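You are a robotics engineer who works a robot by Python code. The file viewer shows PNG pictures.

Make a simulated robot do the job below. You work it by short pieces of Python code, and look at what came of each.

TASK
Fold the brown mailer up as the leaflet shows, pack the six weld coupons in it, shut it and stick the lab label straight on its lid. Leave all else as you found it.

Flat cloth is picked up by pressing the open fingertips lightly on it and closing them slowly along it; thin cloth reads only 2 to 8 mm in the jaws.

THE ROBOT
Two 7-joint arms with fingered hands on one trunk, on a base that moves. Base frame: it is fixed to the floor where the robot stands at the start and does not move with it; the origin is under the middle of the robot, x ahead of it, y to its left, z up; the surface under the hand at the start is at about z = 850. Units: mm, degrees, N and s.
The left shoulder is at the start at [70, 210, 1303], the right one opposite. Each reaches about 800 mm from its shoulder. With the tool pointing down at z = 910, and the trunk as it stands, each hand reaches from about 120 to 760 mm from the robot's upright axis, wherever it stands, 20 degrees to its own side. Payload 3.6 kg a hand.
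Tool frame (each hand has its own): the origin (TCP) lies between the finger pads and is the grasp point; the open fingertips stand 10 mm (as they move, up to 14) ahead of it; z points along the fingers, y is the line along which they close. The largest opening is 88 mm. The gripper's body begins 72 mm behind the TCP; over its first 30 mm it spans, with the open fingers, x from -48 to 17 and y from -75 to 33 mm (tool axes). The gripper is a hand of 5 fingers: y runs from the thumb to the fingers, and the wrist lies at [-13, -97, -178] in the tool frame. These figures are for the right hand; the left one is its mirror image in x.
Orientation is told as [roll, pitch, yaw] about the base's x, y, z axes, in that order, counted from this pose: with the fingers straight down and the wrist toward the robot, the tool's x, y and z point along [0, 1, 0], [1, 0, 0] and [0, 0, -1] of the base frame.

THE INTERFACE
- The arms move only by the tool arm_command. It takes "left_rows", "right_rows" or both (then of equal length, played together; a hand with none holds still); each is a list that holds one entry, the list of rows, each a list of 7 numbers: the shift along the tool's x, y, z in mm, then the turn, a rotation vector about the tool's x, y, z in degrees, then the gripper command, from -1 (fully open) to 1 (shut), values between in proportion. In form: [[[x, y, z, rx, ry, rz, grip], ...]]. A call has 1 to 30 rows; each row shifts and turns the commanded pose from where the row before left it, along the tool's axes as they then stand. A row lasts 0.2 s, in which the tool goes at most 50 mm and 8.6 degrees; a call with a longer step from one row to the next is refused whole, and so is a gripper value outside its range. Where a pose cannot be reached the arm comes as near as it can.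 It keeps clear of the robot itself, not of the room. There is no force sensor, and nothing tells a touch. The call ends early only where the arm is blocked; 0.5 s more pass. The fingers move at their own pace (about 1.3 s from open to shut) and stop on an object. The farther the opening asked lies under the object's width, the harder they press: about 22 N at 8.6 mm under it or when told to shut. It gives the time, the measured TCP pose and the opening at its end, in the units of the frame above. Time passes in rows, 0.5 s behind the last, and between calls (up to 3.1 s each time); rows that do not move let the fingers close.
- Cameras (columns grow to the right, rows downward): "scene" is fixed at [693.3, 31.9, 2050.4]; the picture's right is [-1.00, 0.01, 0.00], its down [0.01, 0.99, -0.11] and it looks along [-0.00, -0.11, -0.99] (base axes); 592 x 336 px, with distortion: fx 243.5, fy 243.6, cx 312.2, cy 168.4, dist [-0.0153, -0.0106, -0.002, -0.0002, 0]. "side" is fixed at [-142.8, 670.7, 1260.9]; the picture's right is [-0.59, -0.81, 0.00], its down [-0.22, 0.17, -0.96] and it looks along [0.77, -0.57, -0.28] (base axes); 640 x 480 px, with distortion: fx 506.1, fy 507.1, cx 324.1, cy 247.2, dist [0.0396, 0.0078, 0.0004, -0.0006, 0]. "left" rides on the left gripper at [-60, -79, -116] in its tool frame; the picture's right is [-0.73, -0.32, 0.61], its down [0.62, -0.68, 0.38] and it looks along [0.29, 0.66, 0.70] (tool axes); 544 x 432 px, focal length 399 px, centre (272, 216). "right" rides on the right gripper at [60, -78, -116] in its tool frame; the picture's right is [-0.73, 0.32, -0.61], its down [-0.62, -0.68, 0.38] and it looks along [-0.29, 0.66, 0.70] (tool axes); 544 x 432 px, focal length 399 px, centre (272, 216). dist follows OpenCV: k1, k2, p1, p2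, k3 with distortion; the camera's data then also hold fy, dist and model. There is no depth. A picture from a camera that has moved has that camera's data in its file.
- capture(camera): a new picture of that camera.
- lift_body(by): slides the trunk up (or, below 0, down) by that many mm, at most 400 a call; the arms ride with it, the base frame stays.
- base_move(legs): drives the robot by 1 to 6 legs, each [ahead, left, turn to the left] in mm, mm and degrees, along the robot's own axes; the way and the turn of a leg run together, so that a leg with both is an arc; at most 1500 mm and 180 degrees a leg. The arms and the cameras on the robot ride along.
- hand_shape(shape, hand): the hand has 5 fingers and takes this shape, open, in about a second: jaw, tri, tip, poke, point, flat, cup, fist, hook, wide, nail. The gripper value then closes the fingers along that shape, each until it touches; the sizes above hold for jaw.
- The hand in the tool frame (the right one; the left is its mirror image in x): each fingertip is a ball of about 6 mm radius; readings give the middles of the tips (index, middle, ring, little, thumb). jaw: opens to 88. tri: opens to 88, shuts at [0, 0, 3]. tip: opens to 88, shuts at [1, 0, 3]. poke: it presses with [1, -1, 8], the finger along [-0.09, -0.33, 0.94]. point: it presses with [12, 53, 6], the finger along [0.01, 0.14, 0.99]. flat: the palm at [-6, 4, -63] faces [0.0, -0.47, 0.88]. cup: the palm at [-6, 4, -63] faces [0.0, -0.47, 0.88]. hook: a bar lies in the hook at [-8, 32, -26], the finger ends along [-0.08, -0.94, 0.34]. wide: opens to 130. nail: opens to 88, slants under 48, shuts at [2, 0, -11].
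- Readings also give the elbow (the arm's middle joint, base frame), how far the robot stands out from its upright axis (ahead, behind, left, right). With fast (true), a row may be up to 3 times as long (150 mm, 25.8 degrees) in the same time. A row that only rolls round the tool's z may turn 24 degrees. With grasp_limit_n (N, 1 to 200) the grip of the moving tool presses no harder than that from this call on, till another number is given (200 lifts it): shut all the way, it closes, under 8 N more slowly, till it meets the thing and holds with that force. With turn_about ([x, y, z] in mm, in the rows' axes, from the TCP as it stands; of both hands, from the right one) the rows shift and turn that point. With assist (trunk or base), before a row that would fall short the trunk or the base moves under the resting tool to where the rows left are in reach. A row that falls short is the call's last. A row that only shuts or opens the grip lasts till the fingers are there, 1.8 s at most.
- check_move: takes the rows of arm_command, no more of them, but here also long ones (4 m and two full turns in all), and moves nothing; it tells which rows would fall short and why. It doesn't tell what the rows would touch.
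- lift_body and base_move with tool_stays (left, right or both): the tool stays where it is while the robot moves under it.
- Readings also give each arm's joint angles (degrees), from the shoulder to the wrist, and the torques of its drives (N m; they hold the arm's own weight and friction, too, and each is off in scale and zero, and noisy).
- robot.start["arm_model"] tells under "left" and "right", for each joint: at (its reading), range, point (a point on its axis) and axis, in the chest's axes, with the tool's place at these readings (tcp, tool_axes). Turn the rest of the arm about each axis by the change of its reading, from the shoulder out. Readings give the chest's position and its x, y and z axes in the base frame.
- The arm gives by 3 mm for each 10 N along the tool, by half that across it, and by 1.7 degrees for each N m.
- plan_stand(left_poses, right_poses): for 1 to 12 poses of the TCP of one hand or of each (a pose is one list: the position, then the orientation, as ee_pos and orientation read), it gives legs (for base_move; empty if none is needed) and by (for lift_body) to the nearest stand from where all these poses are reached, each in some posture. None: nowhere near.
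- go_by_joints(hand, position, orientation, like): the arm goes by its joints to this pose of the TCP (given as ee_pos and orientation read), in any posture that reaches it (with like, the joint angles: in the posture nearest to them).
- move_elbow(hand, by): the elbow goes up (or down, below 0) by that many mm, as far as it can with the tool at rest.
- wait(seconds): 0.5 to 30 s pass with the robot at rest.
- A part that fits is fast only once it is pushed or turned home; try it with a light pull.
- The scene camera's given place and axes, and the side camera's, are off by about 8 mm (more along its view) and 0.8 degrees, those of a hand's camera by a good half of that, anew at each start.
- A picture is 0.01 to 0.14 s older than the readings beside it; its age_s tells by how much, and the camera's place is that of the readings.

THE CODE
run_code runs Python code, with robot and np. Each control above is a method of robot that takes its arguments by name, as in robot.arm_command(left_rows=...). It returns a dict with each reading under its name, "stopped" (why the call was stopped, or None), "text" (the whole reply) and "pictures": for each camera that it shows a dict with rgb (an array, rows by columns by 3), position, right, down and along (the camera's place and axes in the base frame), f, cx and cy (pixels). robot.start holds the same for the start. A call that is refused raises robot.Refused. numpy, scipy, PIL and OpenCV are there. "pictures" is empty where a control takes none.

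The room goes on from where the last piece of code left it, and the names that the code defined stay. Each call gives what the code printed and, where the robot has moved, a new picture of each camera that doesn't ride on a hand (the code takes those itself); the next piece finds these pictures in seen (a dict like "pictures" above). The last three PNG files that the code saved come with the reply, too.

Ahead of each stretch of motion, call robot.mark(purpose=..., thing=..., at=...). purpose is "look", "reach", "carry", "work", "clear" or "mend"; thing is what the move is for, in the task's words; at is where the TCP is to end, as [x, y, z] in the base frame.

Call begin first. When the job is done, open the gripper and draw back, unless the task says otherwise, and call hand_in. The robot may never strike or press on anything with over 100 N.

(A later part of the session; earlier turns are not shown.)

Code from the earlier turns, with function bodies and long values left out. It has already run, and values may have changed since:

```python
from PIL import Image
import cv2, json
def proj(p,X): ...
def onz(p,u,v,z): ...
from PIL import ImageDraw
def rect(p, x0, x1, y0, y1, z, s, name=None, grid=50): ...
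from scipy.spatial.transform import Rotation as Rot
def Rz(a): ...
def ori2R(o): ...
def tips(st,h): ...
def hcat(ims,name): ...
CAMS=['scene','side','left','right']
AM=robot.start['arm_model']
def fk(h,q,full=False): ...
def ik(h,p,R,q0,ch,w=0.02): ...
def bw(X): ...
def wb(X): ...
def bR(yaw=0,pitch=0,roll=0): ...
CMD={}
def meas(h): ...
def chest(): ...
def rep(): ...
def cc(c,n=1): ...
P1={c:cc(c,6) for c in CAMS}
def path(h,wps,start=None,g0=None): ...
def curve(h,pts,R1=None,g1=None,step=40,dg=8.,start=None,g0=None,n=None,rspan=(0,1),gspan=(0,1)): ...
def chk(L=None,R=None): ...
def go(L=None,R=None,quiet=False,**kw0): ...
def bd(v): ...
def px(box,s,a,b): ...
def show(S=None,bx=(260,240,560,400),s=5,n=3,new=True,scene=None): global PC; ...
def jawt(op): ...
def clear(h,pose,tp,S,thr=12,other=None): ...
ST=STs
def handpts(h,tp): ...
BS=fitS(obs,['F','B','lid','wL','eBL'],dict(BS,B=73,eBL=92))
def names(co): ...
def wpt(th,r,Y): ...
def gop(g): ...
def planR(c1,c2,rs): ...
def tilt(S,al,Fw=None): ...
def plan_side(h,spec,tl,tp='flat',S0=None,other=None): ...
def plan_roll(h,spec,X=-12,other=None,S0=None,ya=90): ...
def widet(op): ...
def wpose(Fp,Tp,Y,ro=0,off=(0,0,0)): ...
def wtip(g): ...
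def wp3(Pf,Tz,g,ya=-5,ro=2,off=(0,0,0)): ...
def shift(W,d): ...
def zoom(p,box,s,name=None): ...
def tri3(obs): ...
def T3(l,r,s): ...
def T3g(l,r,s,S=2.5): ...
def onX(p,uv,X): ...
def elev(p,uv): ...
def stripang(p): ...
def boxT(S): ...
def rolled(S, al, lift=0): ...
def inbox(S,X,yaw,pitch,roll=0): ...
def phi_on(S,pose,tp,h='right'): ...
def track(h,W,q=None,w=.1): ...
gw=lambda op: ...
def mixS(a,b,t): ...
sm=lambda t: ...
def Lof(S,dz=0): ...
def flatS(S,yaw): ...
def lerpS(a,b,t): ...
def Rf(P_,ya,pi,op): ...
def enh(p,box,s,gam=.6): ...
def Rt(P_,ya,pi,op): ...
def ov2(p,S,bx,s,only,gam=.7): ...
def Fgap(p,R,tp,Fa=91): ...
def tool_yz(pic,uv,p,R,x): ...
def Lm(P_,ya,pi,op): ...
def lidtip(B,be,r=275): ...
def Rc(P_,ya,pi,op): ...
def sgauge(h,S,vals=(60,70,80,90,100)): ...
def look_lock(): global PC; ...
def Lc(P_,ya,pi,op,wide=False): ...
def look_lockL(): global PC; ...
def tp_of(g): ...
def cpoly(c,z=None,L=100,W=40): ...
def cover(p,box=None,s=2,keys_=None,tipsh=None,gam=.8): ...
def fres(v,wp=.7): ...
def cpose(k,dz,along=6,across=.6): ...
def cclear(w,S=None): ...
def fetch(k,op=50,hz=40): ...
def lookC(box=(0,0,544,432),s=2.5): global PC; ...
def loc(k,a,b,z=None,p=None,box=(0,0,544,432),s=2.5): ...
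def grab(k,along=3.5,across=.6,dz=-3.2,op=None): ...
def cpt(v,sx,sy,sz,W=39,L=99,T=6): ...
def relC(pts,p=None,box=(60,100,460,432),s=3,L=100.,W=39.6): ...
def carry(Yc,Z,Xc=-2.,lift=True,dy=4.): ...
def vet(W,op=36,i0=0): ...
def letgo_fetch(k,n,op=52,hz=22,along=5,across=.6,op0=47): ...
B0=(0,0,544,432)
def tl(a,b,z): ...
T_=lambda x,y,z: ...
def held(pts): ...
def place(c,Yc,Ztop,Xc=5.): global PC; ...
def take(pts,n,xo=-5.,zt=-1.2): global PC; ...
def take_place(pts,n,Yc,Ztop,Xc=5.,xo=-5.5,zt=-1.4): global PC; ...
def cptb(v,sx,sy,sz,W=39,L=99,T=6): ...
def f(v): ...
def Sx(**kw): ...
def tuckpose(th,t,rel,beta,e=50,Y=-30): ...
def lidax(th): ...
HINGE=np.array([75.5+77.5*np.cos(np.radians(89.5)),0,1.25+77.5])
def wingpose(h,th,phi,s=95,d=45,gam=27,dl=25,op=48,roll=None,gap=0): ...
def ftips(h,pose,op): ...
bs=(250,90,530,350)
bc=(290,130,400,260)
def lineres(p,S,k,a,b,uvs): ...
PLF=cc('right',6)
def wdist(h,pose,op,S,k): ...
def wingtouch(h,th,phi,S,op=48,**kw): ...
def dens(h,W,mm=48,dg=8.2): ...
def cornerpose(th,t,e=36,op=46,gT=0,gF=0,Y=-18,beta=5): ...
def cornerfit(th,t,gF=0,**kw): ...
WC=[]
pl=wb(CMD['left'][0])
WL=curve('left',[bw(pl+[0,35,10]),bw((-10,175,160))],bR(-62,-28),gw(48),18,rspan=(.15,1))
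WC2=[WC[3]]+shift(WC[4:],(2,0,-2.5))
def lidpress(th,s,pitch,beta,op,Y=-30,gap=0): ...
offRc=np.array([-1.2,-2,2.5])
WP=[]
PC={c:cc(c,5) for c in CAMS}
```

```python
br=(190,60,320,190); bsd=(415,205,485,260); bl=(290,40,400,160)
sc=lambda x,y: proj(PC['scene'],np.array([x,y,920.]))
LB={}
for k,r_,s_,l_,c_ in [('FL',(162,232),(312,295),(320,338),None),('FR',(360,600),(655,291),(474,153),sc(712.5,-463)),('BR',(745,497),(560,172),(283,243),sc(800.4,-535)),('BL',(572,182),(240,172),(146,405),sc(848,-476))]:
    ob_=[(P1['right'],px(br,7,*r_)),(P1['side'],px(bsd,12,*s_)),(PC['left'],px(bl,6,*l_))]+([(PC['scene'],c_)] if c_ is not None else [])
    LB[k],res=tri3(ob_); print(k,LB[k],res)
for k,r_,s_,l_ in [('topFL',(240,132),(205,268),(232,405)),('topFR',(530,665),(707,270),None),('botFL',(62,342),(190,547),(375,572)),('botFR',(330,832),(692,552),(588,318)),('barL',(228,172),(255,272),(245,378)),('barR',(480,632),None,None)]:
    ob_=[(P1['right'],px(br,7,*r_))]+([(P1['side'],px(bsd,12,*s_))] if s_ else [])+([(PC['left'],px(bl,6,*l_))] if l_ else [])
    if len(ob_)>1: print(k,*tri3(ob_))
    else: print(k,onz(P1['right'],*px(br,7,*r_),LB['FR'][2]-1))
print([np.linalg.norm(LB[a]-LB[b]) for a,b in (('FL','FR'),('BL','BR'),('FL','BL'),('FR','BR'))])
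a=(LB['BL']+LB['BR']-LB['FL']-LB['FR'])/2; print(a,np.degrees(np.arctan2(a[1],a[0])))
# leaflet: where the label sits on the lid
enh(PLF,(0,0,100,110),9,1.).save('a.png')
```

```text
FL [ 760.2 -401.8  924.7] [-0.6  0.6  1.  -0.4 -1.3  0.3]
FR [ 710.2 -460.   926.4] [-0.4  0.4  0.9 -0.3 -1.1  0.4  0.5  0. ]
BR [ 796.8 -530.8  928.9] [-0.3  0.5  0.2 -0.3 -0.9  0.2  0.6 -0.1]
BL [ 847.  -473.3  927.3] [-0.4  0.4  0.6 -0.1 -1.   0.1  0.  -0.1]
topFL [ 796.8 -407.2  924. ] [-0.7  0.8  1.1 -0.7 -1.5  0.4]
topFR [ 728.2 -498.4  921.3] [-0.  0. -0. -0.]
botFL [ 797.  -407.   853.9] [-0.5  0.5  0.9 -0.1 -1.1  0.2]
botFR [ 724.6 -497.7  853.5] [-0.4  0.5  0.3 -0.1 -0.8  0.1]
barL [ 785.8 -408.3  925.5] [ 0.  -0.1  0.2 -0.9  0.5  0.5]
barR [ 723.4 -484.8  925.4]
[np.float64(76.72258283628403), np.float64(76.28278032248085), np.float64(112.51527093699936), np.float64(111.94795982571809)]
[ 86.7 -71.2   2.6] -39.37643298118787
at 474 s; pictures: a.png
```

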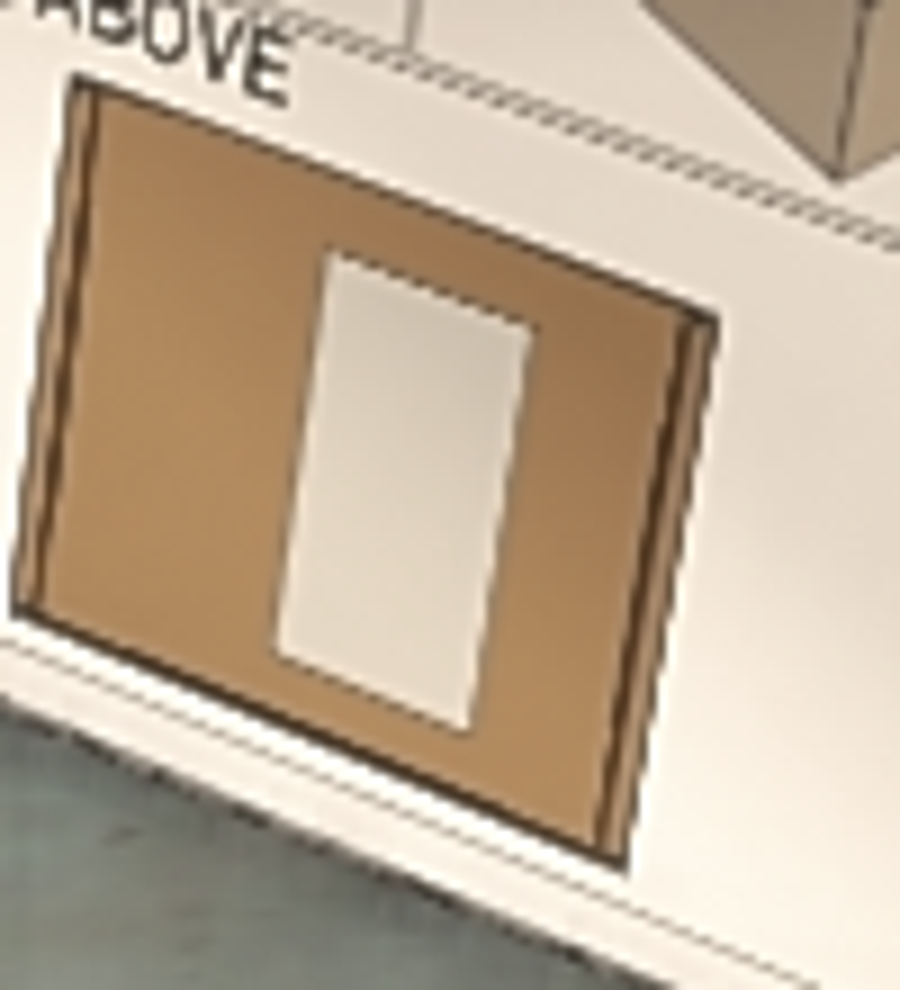

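```python
Hm=cv2.getPerspectiveTransform(np.float32([(73,76),(719,317),(626,869),(12,609)]),np.float32([(76.75,119.25),(76.75,-119.25),(-76.75,-119.25),(-76.75,119.25)]))
q=cv2.perspectiveTransform(np.float32([[(329,249),(535,326),(471,736),(275,651)]]),Hm)[0]; print(q.round(1),q.mean(0))
LYAW=-39.4; LF=(LB['FL']+LB['FR'])/2; LF[2]=926.; ax=Rz(LYAW)@[1,0,0]; print(LF,(np.array([785.8,-408.3,925])-LF)@ax,(np.array([723.4,-484.8,925])-LF)@ax,(np.array([796.8,-407.2,924])-LF)@ax)
for pitch in (-50,-65,-80,-90):
  for dy in (0,15):
    R=ori2R([0,pitch,LYAW+dy]); p=LF+ax*11-R@np.array([0,0,3.])
    q=np.array([45,57,-71,44,112,-25,-36.]); 
    out=[]
    for q0 in (np.array(ST['right_joint angles']),q):
        for i in range(4): q0,e,mg=ik('right',p,R,q0,chest(),.1)
        out.append((q0.round().tolist(),round(e,1),round(mg)))
    print(pitch,dy,(p+R@np.array([-13,-97,-178])).round(),out)
```

```text
[[ 56.6  17.7]
 [ 56.9 -58.1]
 [-58.3 -57.8]
 [-57.4  17.4]] [ -0.5 -20.2]
[ 735.2 -430.9  926. ] 24.79698613008103 25.135295403819814 32.598851874029386
-50 0 [ 580. -320.  968.] [([50.0, 12.0, -91.0, 12.0, -47.0, -44.0, 149.0], np.float64(8.2), 10), ([48.0, 11.0, -64.0, 12.0, 109.0, 42.0, -33.0], np.float64(8.3), 10)]
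-50 15 [ 555. -367.  968.] [([50.0, 17.0, -98.0, 13.0, -65.0, -39.0, 170.0], np.float64(4.3), 2), ([48.0, 17.0, -77.0, 12.0, 94.0, 36.0, -10.0], np.float64(4.3), 10)]
-65 0 [ 577. -318.  915.] [([48.0, 12.0, -95.0, 11.0, -52.0, -56.0, 156.0], np.float64(33.9), 9), ([45.0, 11.0, -69.0, 11.0, 103.0, 53.0, -25.0], np.float64(34.0), 9)]
-65 15 [ 552. -365.  915.] [([46.0, 16.0, -93.0, 12.0, -72.0, -52.0, 172.0], np.float64(30.6), 0), ([45.0, 16.0, -78.0, 11.0, 93.0, 50.0, -8.0], np.float64(30.7), 9)]
-80 0 [ 585. -324.  862.] [([45.0, 12.0, -95.0, 11.0, -58.0, -65.0, 160.0], np.float64(64.6), 9), ([43.0, 11.0, -69.0, 11.0, 97.0, 63.0, -21.0], np.float64(64.7), 9)]
-80 15 [ 561. -369.  862.] [([44.0, 16.0, -85.0, 12.0, -81.0, -62.0, 172.0], np.float64(62.0), 0), ([43.0, 15.0, -77.0, 11.0, 90.0, 61.0, -7.0], np.float64(62.1), 9)]
-90 0 [ 596. -333.  829.] [([44.0, 12.0, -94.0, 11.0, -62.0, -71.0, 161.0], np.float64(86.7), 9), ([42.0, 12.0, -69.0, 11.0, 95.0, 68.0, -20.0], np.float64(86.8), 9)]
-90 15 [ 573. -375.  829.] [([42.0, 16.0, -82.0, 12.0, -84.0, -68.0, 172.0], np.float64(84.6), 0), ([42.0, 15.0, -76.0, 11.0, 89.0, 67.0, -7.0], np.float64(84.7), 9)]
at 474 s; pictures: none, as the robot has not moved
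```

```python
p0=wb(CMD['right'][0])
W=path('right',[(bw(p0+[0,0,10]),None,None,-2),(bw(p0+[-2,-8,36]),bR(-4,-18)@Rot.from_euler('y',8,degrees=True).as_matrix(),gw(56),-2)])
if 'every row' in chk(None,W)['text']:
    robot.mark(purpose='clear',thing="mailer's lid",at=[float(v) for v in W[-1][0]])
    go(None,W)
    PC={c:cc(c,5) for c in CAMS}
    hcat([enh(PC['side'],(290,230,450,345),6,.8),ov2(PC['side'],Sx(lid=90.5),(290,230,450,345),6,['lid'])],'a.png')
    hcat([enh(PC['left'],(244,0,544,432),2,.8),enh(PC['right'],B0,2,.8)],'b.png')
```

```text
4 rows: every row is in reach
right fingertips at the last pose, as now bent (base frame): [[544.0, -11.0, 972.0], [543.0, -25.0, 971.0], [539.0, -40.0, 972.0], [534.0, -53.0, 983.0], [467.0, -3.0, 948.0]]
left box [-10.6 172.1 161.6] ori [ -0.1 -28.  -61.7] open 48.2 err [-0.6 -2.9  1.6] [-0.   0.1  0.3] q [  9.  63. -33. 102. 123. -31. -76.]
right box [-84.6 -32.5 112.6] ori [  8.1 -17.8  -4. ] open 57.4 err [ 0.2 -5.   2.1] [0.1 0.2 0.1] q [ 22.  24. -76. 115. -25. -79.  83.]
t 475.2 stopped None
at 475 s; pictures: scene, side, a.png, b.png
```

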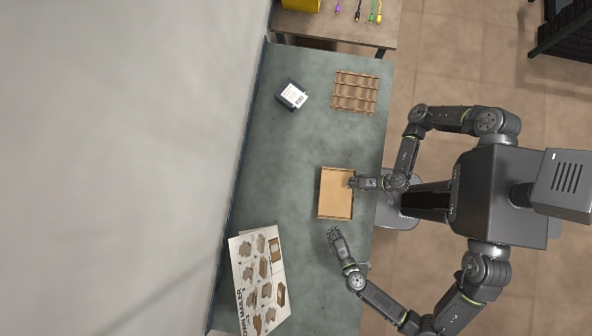

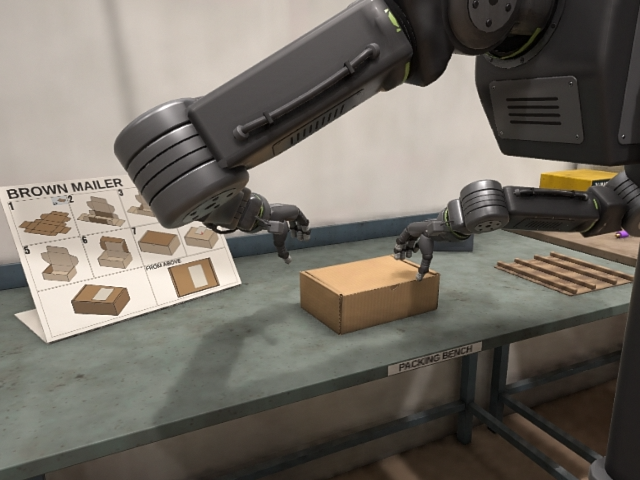

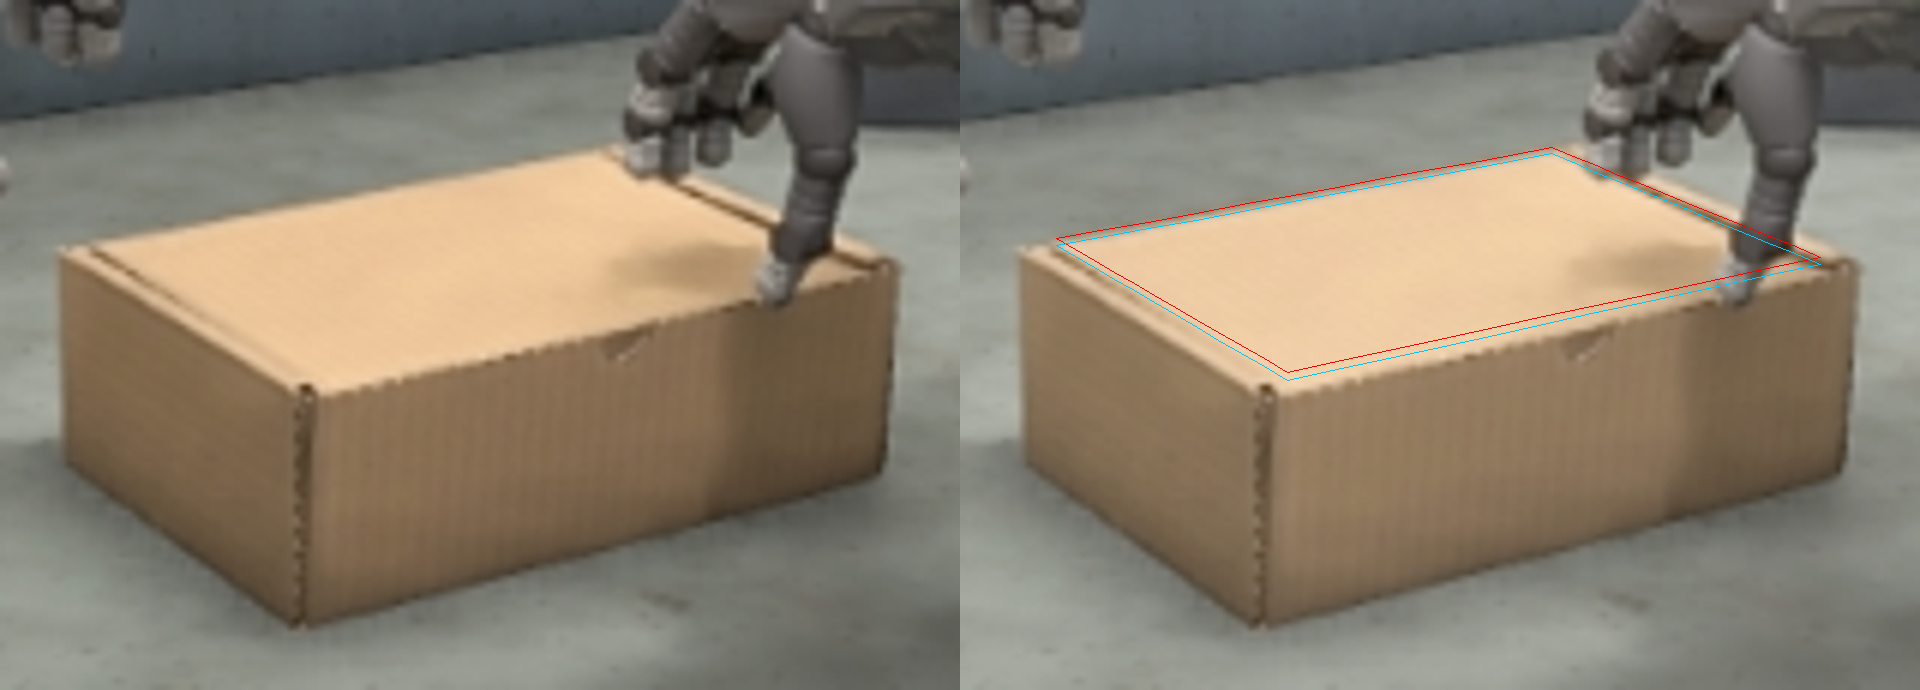

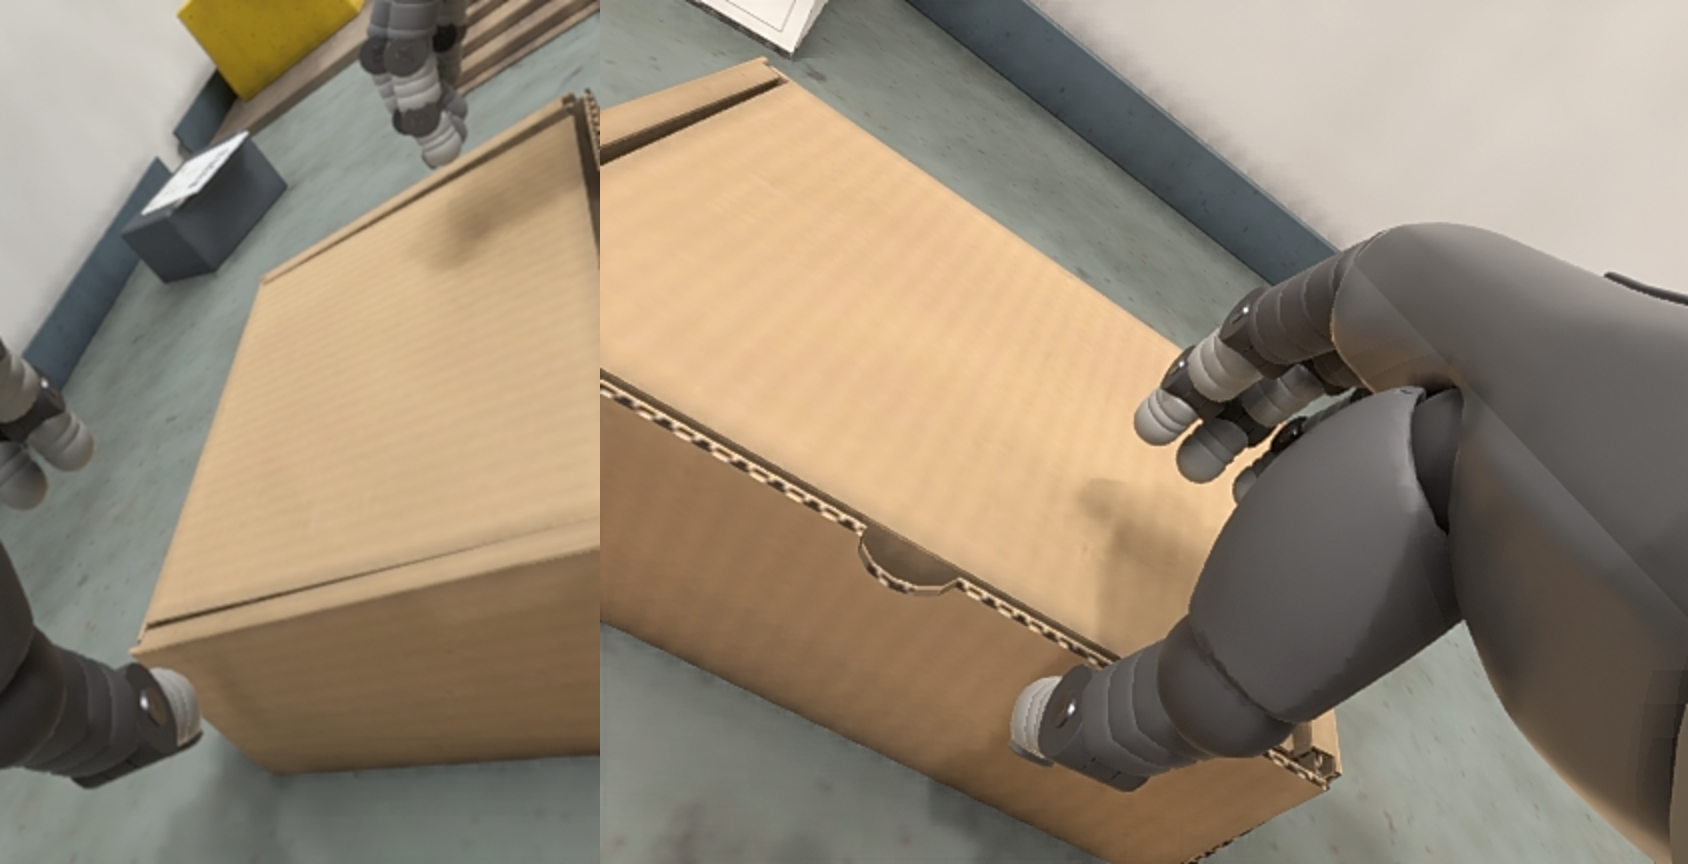

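```python
import inspect
BS.update(lid=92,tuck=88,wL=89,wR=89)
PC={c:cc(c,4) for c in CAMS}
Image.fromarray(PC['side']['rgb']).resize((1280,960),Image.LANCZOS).save('a.png')
Image.fromarray(PC['scene']['rgb']).resize((1776,1008),Image.LANCZOS).save('c.png')
hcat([Image.fromarray(PC['left']['rgb']).resize((816,648)),Image.fromarray(PC['right']['rgb']).resize((816,648))],'b.png')
print(ST['text'])
print(LB,LF,ax,LYAW)
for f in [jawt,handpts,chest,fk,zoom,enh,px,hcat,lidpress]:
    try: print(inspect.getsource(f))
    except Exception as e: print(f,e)
```

```text
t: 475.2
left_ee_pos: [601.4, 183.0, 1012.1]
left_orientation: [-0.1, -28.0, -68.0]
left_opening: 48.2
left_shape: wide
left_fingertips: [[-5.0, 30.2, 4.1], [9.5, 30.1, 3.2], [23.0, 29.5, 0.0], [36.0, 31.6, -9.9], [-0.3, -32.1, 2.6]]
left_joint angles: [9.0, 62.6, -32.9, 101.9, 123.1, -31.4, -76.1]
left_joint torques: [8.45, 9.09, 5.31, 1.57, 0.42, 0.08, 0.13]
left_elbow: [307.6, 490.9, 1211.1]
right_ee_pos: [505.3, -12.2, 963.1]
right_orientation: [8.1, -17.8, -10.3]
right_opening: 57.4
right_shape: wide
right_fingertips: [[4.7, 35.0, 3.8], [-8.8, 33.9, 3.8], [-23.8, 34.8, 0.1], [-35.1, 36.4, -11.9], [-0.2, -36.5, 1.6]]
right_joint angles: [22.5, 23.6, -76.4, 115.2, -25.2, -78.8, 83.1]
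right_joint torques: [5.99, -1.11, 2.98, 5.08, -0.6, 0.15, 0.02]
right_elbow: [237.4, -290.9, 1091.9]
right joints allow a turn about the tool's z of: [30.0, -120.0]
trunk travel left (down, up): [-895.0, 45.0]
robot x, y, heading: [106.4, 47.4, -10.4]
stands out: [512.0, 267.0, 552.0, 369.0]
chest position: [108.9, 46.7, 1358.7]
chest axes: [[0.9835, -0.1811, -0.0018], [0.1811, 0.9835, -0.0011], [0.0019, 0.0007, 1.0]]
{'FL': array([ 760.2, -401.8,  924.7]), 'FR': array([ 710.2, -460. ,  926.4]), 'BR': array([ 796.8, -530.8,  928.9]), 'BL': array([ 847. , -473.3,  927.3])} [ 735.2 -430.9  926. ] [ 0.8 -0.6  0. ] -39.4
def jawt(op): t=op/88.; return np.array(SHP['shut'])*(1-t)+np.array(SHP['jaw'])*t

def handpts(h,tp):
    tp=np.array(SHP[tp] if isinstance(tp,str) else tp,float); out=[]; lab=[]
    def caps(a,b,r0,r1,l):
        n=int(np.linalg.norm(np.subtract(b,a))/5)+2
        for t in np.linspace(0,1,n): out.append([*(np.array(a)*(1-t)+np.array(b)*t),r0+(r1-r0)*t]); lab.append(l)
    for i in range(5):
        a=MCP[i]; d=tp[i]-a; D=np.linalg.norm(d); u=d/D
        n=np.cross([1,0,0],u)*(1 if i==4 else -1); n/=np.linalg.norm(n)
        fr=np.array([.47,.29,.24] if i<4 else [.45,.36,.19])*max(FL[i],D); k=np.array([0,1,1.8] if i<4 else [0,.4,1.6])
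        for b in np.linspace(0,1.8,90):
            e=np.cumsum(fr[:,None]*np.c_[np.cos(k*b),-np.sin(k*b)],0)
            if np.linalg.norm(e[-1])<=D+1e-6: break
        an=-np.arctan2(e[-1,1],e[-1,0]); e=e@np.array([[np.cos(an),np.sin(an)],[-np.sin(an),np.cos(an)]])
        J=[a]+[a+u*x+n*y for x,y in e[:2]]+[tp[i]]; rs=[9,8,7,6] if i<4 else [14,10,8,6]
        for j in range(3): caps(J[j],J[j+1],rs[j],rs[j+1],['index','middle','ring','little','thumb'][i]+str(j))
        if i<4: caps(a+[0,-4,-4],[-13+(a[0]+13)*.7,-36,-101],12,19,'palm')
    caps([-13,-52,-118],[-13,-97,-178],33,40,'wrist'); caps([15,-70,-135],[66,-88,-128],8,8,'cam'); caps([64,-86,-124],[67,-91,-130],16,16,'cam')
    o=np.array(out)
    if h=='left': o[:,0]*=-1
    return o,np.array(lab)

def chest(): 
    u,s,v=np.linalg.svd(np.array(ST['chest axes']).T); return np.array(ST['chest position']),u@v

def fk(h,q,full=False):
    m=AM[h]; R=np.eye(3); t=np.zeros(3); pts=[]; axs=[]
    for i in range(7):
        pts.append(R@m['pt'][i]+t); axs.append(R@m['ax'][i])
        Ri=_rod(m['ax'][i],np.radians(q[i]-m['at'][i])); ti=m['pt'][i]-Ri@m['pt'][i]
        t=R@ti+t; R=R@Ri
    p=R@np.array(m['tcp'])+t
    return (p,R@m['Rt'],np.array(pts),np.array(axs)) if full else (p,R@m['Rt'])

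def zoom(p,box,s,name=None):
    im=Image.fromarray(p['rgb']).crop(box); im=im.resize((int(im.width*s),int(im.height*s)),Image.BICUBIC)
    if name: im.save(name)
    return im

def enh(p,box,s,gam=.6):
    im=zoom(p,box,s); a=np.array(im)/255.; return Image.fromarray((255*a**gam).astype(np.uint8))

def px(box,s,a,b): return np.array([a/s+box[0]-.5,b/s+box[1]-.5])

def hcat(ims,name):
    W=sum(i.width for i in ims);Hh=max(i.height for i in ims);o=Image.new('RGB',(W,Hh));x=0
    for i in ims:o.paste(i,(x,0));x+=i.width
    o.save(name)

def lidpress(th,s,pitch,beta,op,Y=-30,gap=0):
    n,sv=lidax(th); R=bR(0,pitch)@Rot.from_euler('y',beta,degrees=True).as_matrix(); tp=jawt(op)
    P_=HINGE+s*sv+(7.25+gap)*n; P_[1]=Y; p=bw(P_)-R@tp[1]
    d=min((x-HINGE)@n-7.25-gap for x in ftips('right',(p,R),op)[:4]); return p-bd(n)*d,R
at 475 s; pictures: a.png, c.png, b.png
```

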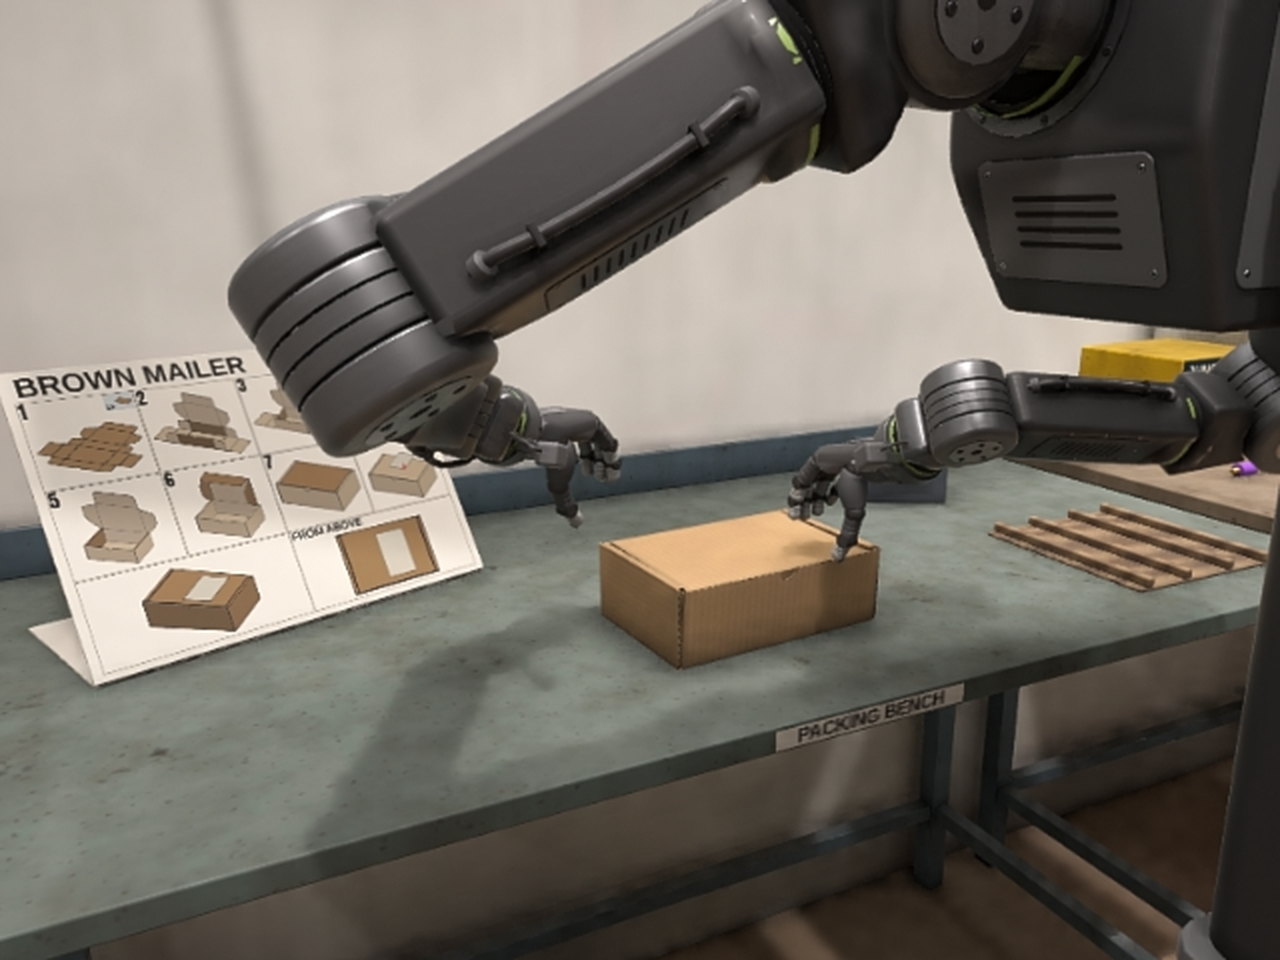

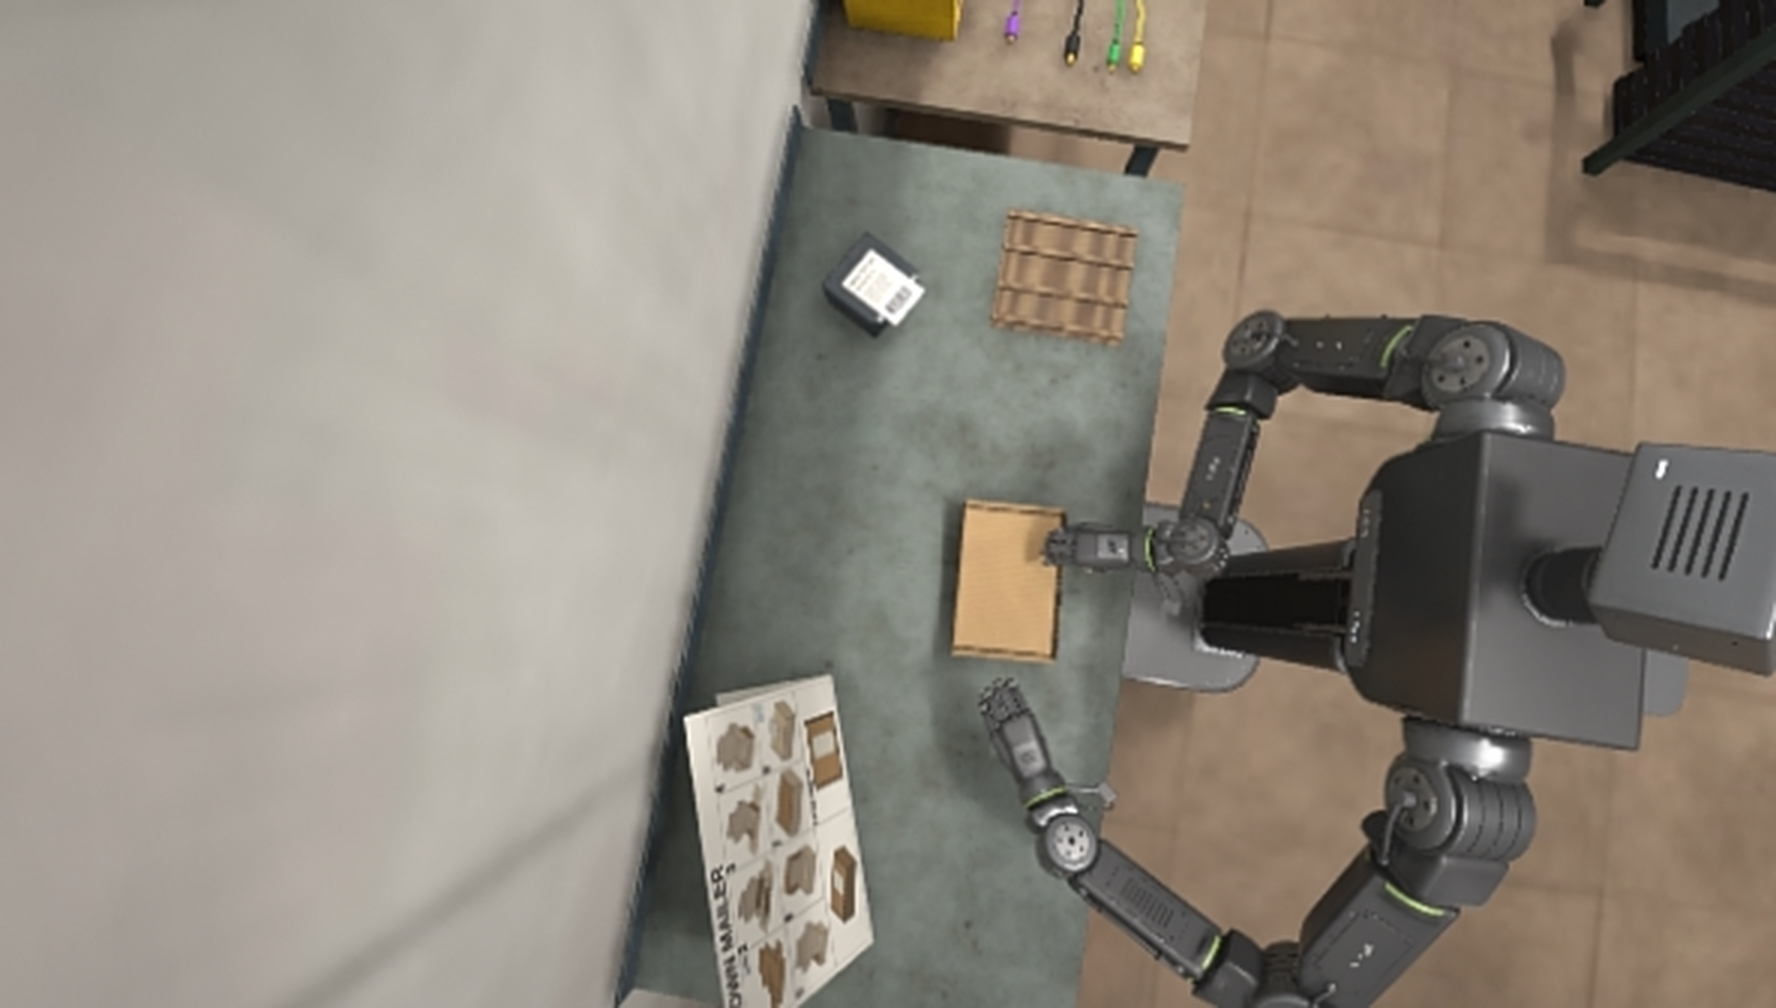

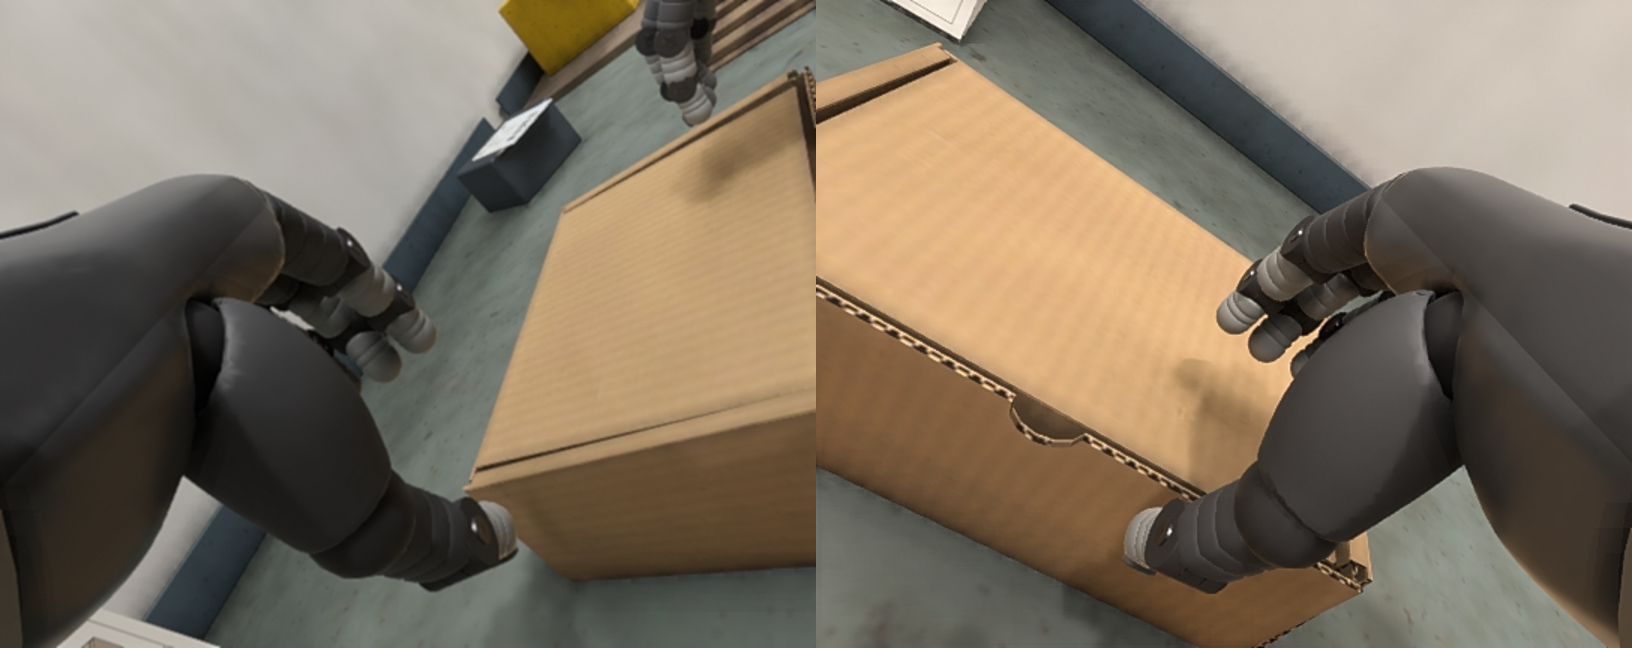

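```python
cp,cR=chest()
qR=np.array(ST['right_joint angles']); qL=np.array(ST['left_joint angles'])
print(AM['right']['rg'].T)
def lp(pitch,inn=12,dx=3,dz=0):
    R=ori2R([0,pitch,LYAW]); return LF+ax*inn+R[:,0]*dx+np.array([0,0,dz]),R
for dz in [0,-40,-80,-120,-160]:
    ch=(cp+[0,0,dz],cR)
    print('dz',dz)
    for pitch in [-58,-64]:
        p,R=lp(pitch); q,e,m=ik('right',p,R,np.array([40,20,-40,60,-25,-30,60.]),ch); 
        P_,_,pts,_=fk('right',q,True); print('  pinch',pitch,q.round(),round(e,1),round(m),'elbow',(cR@pts[3]+ch[0]).round(),'wrist',(cR@pts[5]+ch[0]).round())
    for pitch,Z in [(-45,130),(-58,130),(-58,95),(-70,100)]:
        p,R=bw((-44,-20,Z)),bR(0,pitch); q,e,m=ik('right',p,R,qR,ch); P_,_,pts,_=fk('right',q,True)
        print('  lay',pitch,Z,q.round(),round(e,1),round(m),'elbow',(cR@pts[3]+ch[0]).round(),'wrist',(cR@pts[5]+ch[0]).round())
for pitch in [-55,-58,-62,-66,-70]:
    print(pitch,clear('right',lp(pitch),jawt(24),BS,40))
```

```text
[[ -66.  -23. -147.    2. -164.  -81. -172.]
 [ 170.  147.  147.  144.  164.   81.  172.]]
dz 0
  pinch -58 [ 45.  10. -45.  11. -96. -45. 151.] 24.8 9 elbow [ 356. -246. 1156.] wrist [ 565. -317.  964.]
  pinch -64 [ 44.  10. -46.  11. -98. -50. 154.] 35.5 9 elbow [ 352. -246. 1152.] wrist [ 558. -315.  956.]
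  lay -45 130 [  4.  12. -60. 101. -70. -57.  82.] 0.0 24 elbow [ 163. -217. 1056.] wrist [ 353.    5. 1038.]
  lay -58 130 [  5.  12. -64.  92. -90. -60. 101.] 0.0 21 elbow [ 166. -218. 1056.] wrist [345.   5. 993.]
  lay -58 95 [  6.  11. -65.  83. -94. -61. 109.] 0.0 20 elbow [ 172. -210. 1056.] wrist [345.   5. 958.]
  lay -70 100 [   6.    7.  -64.   72. -111.  -67.  123.] 0.1 14 elbow [ 176. -192. 1054.] wrist [347.   5. 920.]
dz -40
  pinch -58 [ 48.  12. -66.  13. -74. -49. 149.] 3.0 11 elbow [ 361. -251. 1124.] wrist [ 580. -318.  941.]
  pinch -64 [ 46.  11. -52.  12. -92. -52. 153.] 13.8 10 elbow [ 359. -247. 1120.] wrist [ 572. -317.  932.]
  lay -45 130 [  2.  11. -57. 109. -66. -58.  73.] 0.0 23 elbow [ 157. -212. 1015.] wrist [ 353.    5. 1038.]
  lay -58 130 [  4.  13. -62. 101. -86. -58.  92.] 0.0 23 elbow [ 162. -222. 1016.] wrist [345.   5. 993.]
  lay -58 95 [  4.  12. -63.  93. -90. -60. 100.] 0.0 21 elbow [ 166. -218. 1016.] wrist [345.   5. 958.]
  lay -70 100 [   5.   10.  -64.   84. -107.  -64.  114.] 0.1 17 elbow [ 170. -208. 1015.] wrist [347.   5. 920.]
dz -80
  pinch -58 [ 40.  22. -48.  42. -73. -48. 127.] 0.1 33 elbow [ 321. -300. 1069.] wrist [ 582. -318.  938.]
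  pinch -64 [ 44.  19. -56.  30. -79. -54. 139.] 0.1 27 elbow [ 338. -284. 1075.] wrist [ 582. -318.  917.]
  lay -45 130 [  1.   9. -55. 116. -61. -59.  63.] 0.0 22 elbow [ 155. -201.  973.] wrist [ 353.    5. 1038.]
  lay -58 130 [  3.  13. -60. 109. -81. -58.  83.] 0.0 23 elbow [ 160. -221.  976.] wrist [345.   5. 993.]
  lay -58 95 [  4.  13. -62. 102. -85. -58.  91.] 0.0 23 elbow [ 161. -222.  976.] wrist [345.   5. 958.]
  lay -70 100 [   5.   13.  -63.   94. -102.  -62.  106.] 0.0 19 elbow [ 167. -219.  976.] wrist [347.   5. 920.]
dz -120
  pinch -58 [ 36.  24. -39.  55. -69. -46. 113.] 0.0 35 elbow [ 302. -314. 1022.] wrist [ 582. -318.  938.]
  pinch -64 [ 39.  24. -45.  49. -77. -51. 124.] 0.1 30 elbow [ 311. -311. 1027.] wrist [ 582. -318.  917.]
  lay -45 130 [  1.   6. -53. 121. -57. -60.  53.] 0.0 21 elbow [ 156. -185.  932.] wrist [ 353.    5. 1038.]
  lay -58 130 [  3.  12. -58. 116. -76. -57.  73.] 0.0 24 elbow [ 161. -215.  935.] wrist [345.   5. 993.]
  lay -58 95 [  3.  13. -60. 110. -80. -58.  81.] 0.0 23 elbow [ 160. -220.  936.] wrist [345.   5. 958.]
  lay -70 100 [  5.  14. -63. 102. -98. -60.  97.] 0.0 21 elbow [ 167. -225.  937.] wrist [347.   5. 920.]
dz -160
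  pinch -58 [ 34.  25. -32.  65. -64. -44. 100.] 0.0 37 elbow [ 292. -319.  978.] wrist [ 582. -318.  938.]
  pinch -64 [ 36.  26. -38.  60. -73. -48. 113.] 0.0 33 elbow [ 297. -321.  983.] wrist [ 582. -318.  917.]
  lay -45 130 [  1.   2. -51. 126. -54. -63.  43.] 0.0 18 elbow [ 162. -163.  892.] wrist [ 353.    5. 1038.]
  lay -58 130 [  3.   9. -57. 122. -71. -58.  63.] 0.0 22 elbow [ 165. -204.  894.] wrist [345.   5. 993.]
  lay -58 95 [  3.  12. -58. 116. -75. -57.  72.] 0.0 24 elbow [ 161. -214.  895.] wrist [345.   5. 958.]
  lay -70 100 [  5.  14. -62. 110. -92. -59.  88.] 0.0 22 elbow [ 169. -226.  898.] wrist [347.   5. 920.]
-55 
-58 
-62 table:wrist 33
-66 table:wrist 19,cam 29
-70 table:wrist 5,cam 18
at 475 s; pictures: none, as the robot has not moved
```

```python
im=rect(PC['scene'],330,950,-640,200,860,1.6,'a.png')
PP=-60
p_pre,R_pre=lp(PP,-38,3,4)
top=p_pre+[0,0,80]
W=curve('right',[CMD['right'][0]+bd((-10,-40,60)),top-ax*90+[0,0,15],top],R_pre,gw(30),step=45)
W=dens('right',W)
for w,t in zip(W,track('right',W)): print(w[0].round(),t,clear('right',w[:2],jawt(50),BS,25))
chk(None,W)
```

```text
[509. -41. 984.] (array([ 17.,  25., -69., 119., -30., -79.,  78.]), np.float64(0.2), 2) 
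[522. -79. 996.] (array([ 13.,  27., -62., 121., -33., -76.,  75.]), np.float64(0.1), 5) 
[ 537. -117. 1004.] (array([ 10.,  29., -56., 120., -36., -73.,  74.]), np.float64(0.1), 8) 
[ 554. -156. 1009.] (array([  8.,  30., -50., 118., -39., -69.,  74.]), np.float64(0.0), 12) 
[ 572. -193. 1013.] (array([  7.,  31., -46., 115., -42., -65.,  76.]), np.float64(0.0), 16) 
[ 591. -231. 1016.] (array([  8.,  31., -42., 111., -45., -62.,  79.]), np.float64(0.0), 19) 
[ 612. -268. 1017.] (array([  9.,  31., -39., 105., -49., -58.,  83.]), np.float64(0.0), 23) 
[ 633. -304. 1017.] (array([ 11.,  30., -37.,  98., -54., -55.,  88.]), np.float64(0.1), 26) 
[ 655. -340. 1017.] (array([ 15.,  29., -35.,  89., -60., -53.,  95.]), np.float64(0.1), 28) 
[ 679. -374. 1015.] (array([ 20.,  27., -36.,  77., -68., -51., 104.]), np.float64(0.1), 30) 
[ 708. -404. 1010.] (array([ 28.,  24., -38.,  61., -76., -51., 116.]), np.float64(0.2), 30) 
11 rows: every row is in reach
right fingertips at the last pose, as now bent (base frame): [[728.0, -415.0, 1040.0], [719.0, -426.0, 1039.0], [707.0, -436.0, 1042.0], [693.0, -439.0, 1048.0], [696.0, -396.0, 979.0]]
at 475 s; pictures: scene, side, a.png
```

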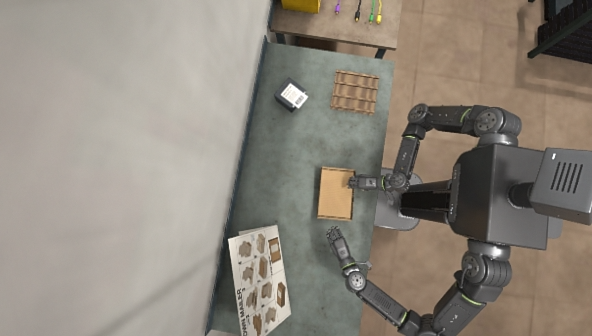

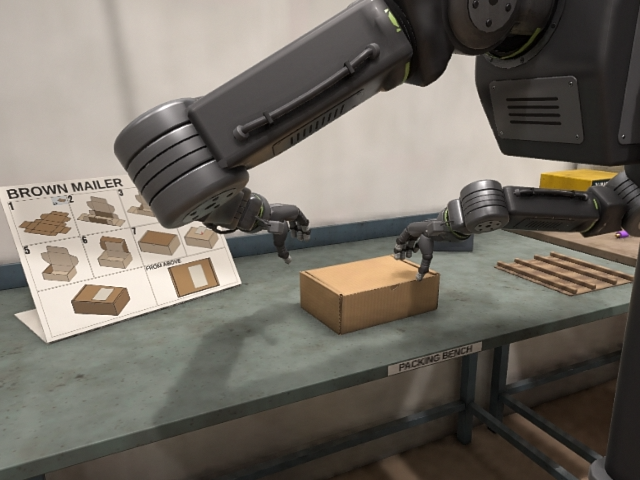

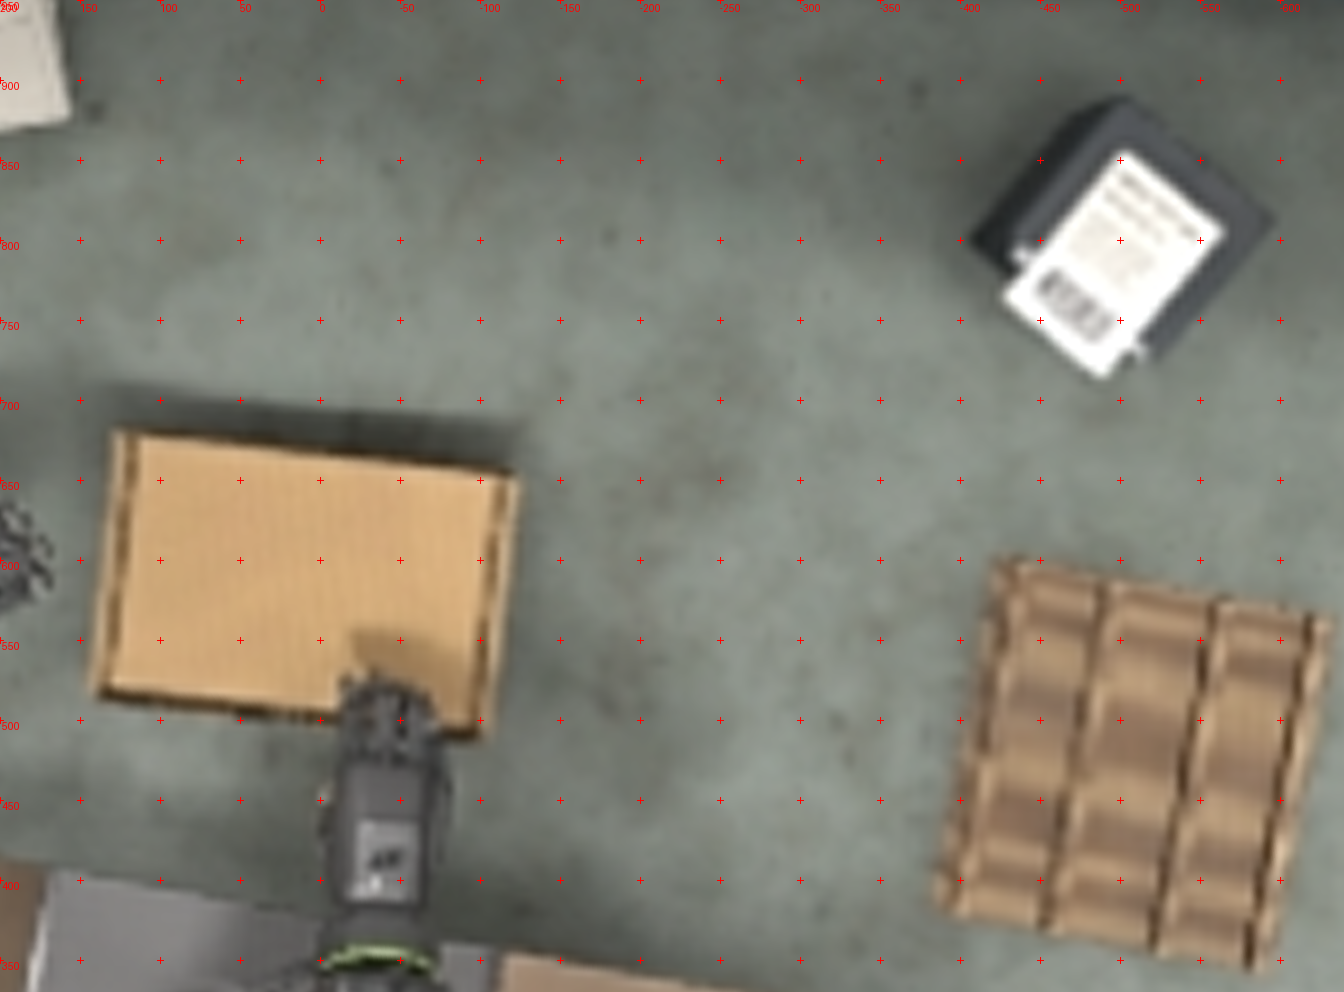

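```python
robot.mark(purpose='reach',thing='lab label',at=list(map(float,p_pre)))
ok=go(None,W)
PA=cc('right',3)
def lov(p,s=2,extra=None):
    im=zoom(p,(0,0,p['rgb'].shape[1],p['rgb'].shape[0]),s); d=ImageDraw.Draw(im)
    uv=(proj(p,np.array([LB[k] for k in ['FL','FR','BR','BL']]))+.5)*s
    for u,v in uv: d.ellipse([u-3,v-3,u+3,v+3],outline=(255,0,0))
    return im
lov(PA).save('a.png'); print(meas('right')[0],ST['right_orientation'],ST['chest position'])
```

```text
left box [-10.3 171.7 161.7] ori [ -0.1 -28.  -61.8] open 48.2 err [-0.3 -3.3  1.7] [-0.   0.1  0.2] q [  9.  63. -33. 102. 123. -31. -76.]
right box [ 160.4 -399.   160.8] ori [ -0.3 -59.8 -32.6] open 30.3 err [0.5 1.  1.3] [-0.   0.2  0.2] q [ 28.  25. -39.  63. -75. -52. 115.]
t 478.7 stopped None
[ 708.3 -403.5 1011.3] [-0.3, -59.8, -38.9] [110.5, 46.2, 1359.7]
at 479 s; pictures: scene, side, a.png
```

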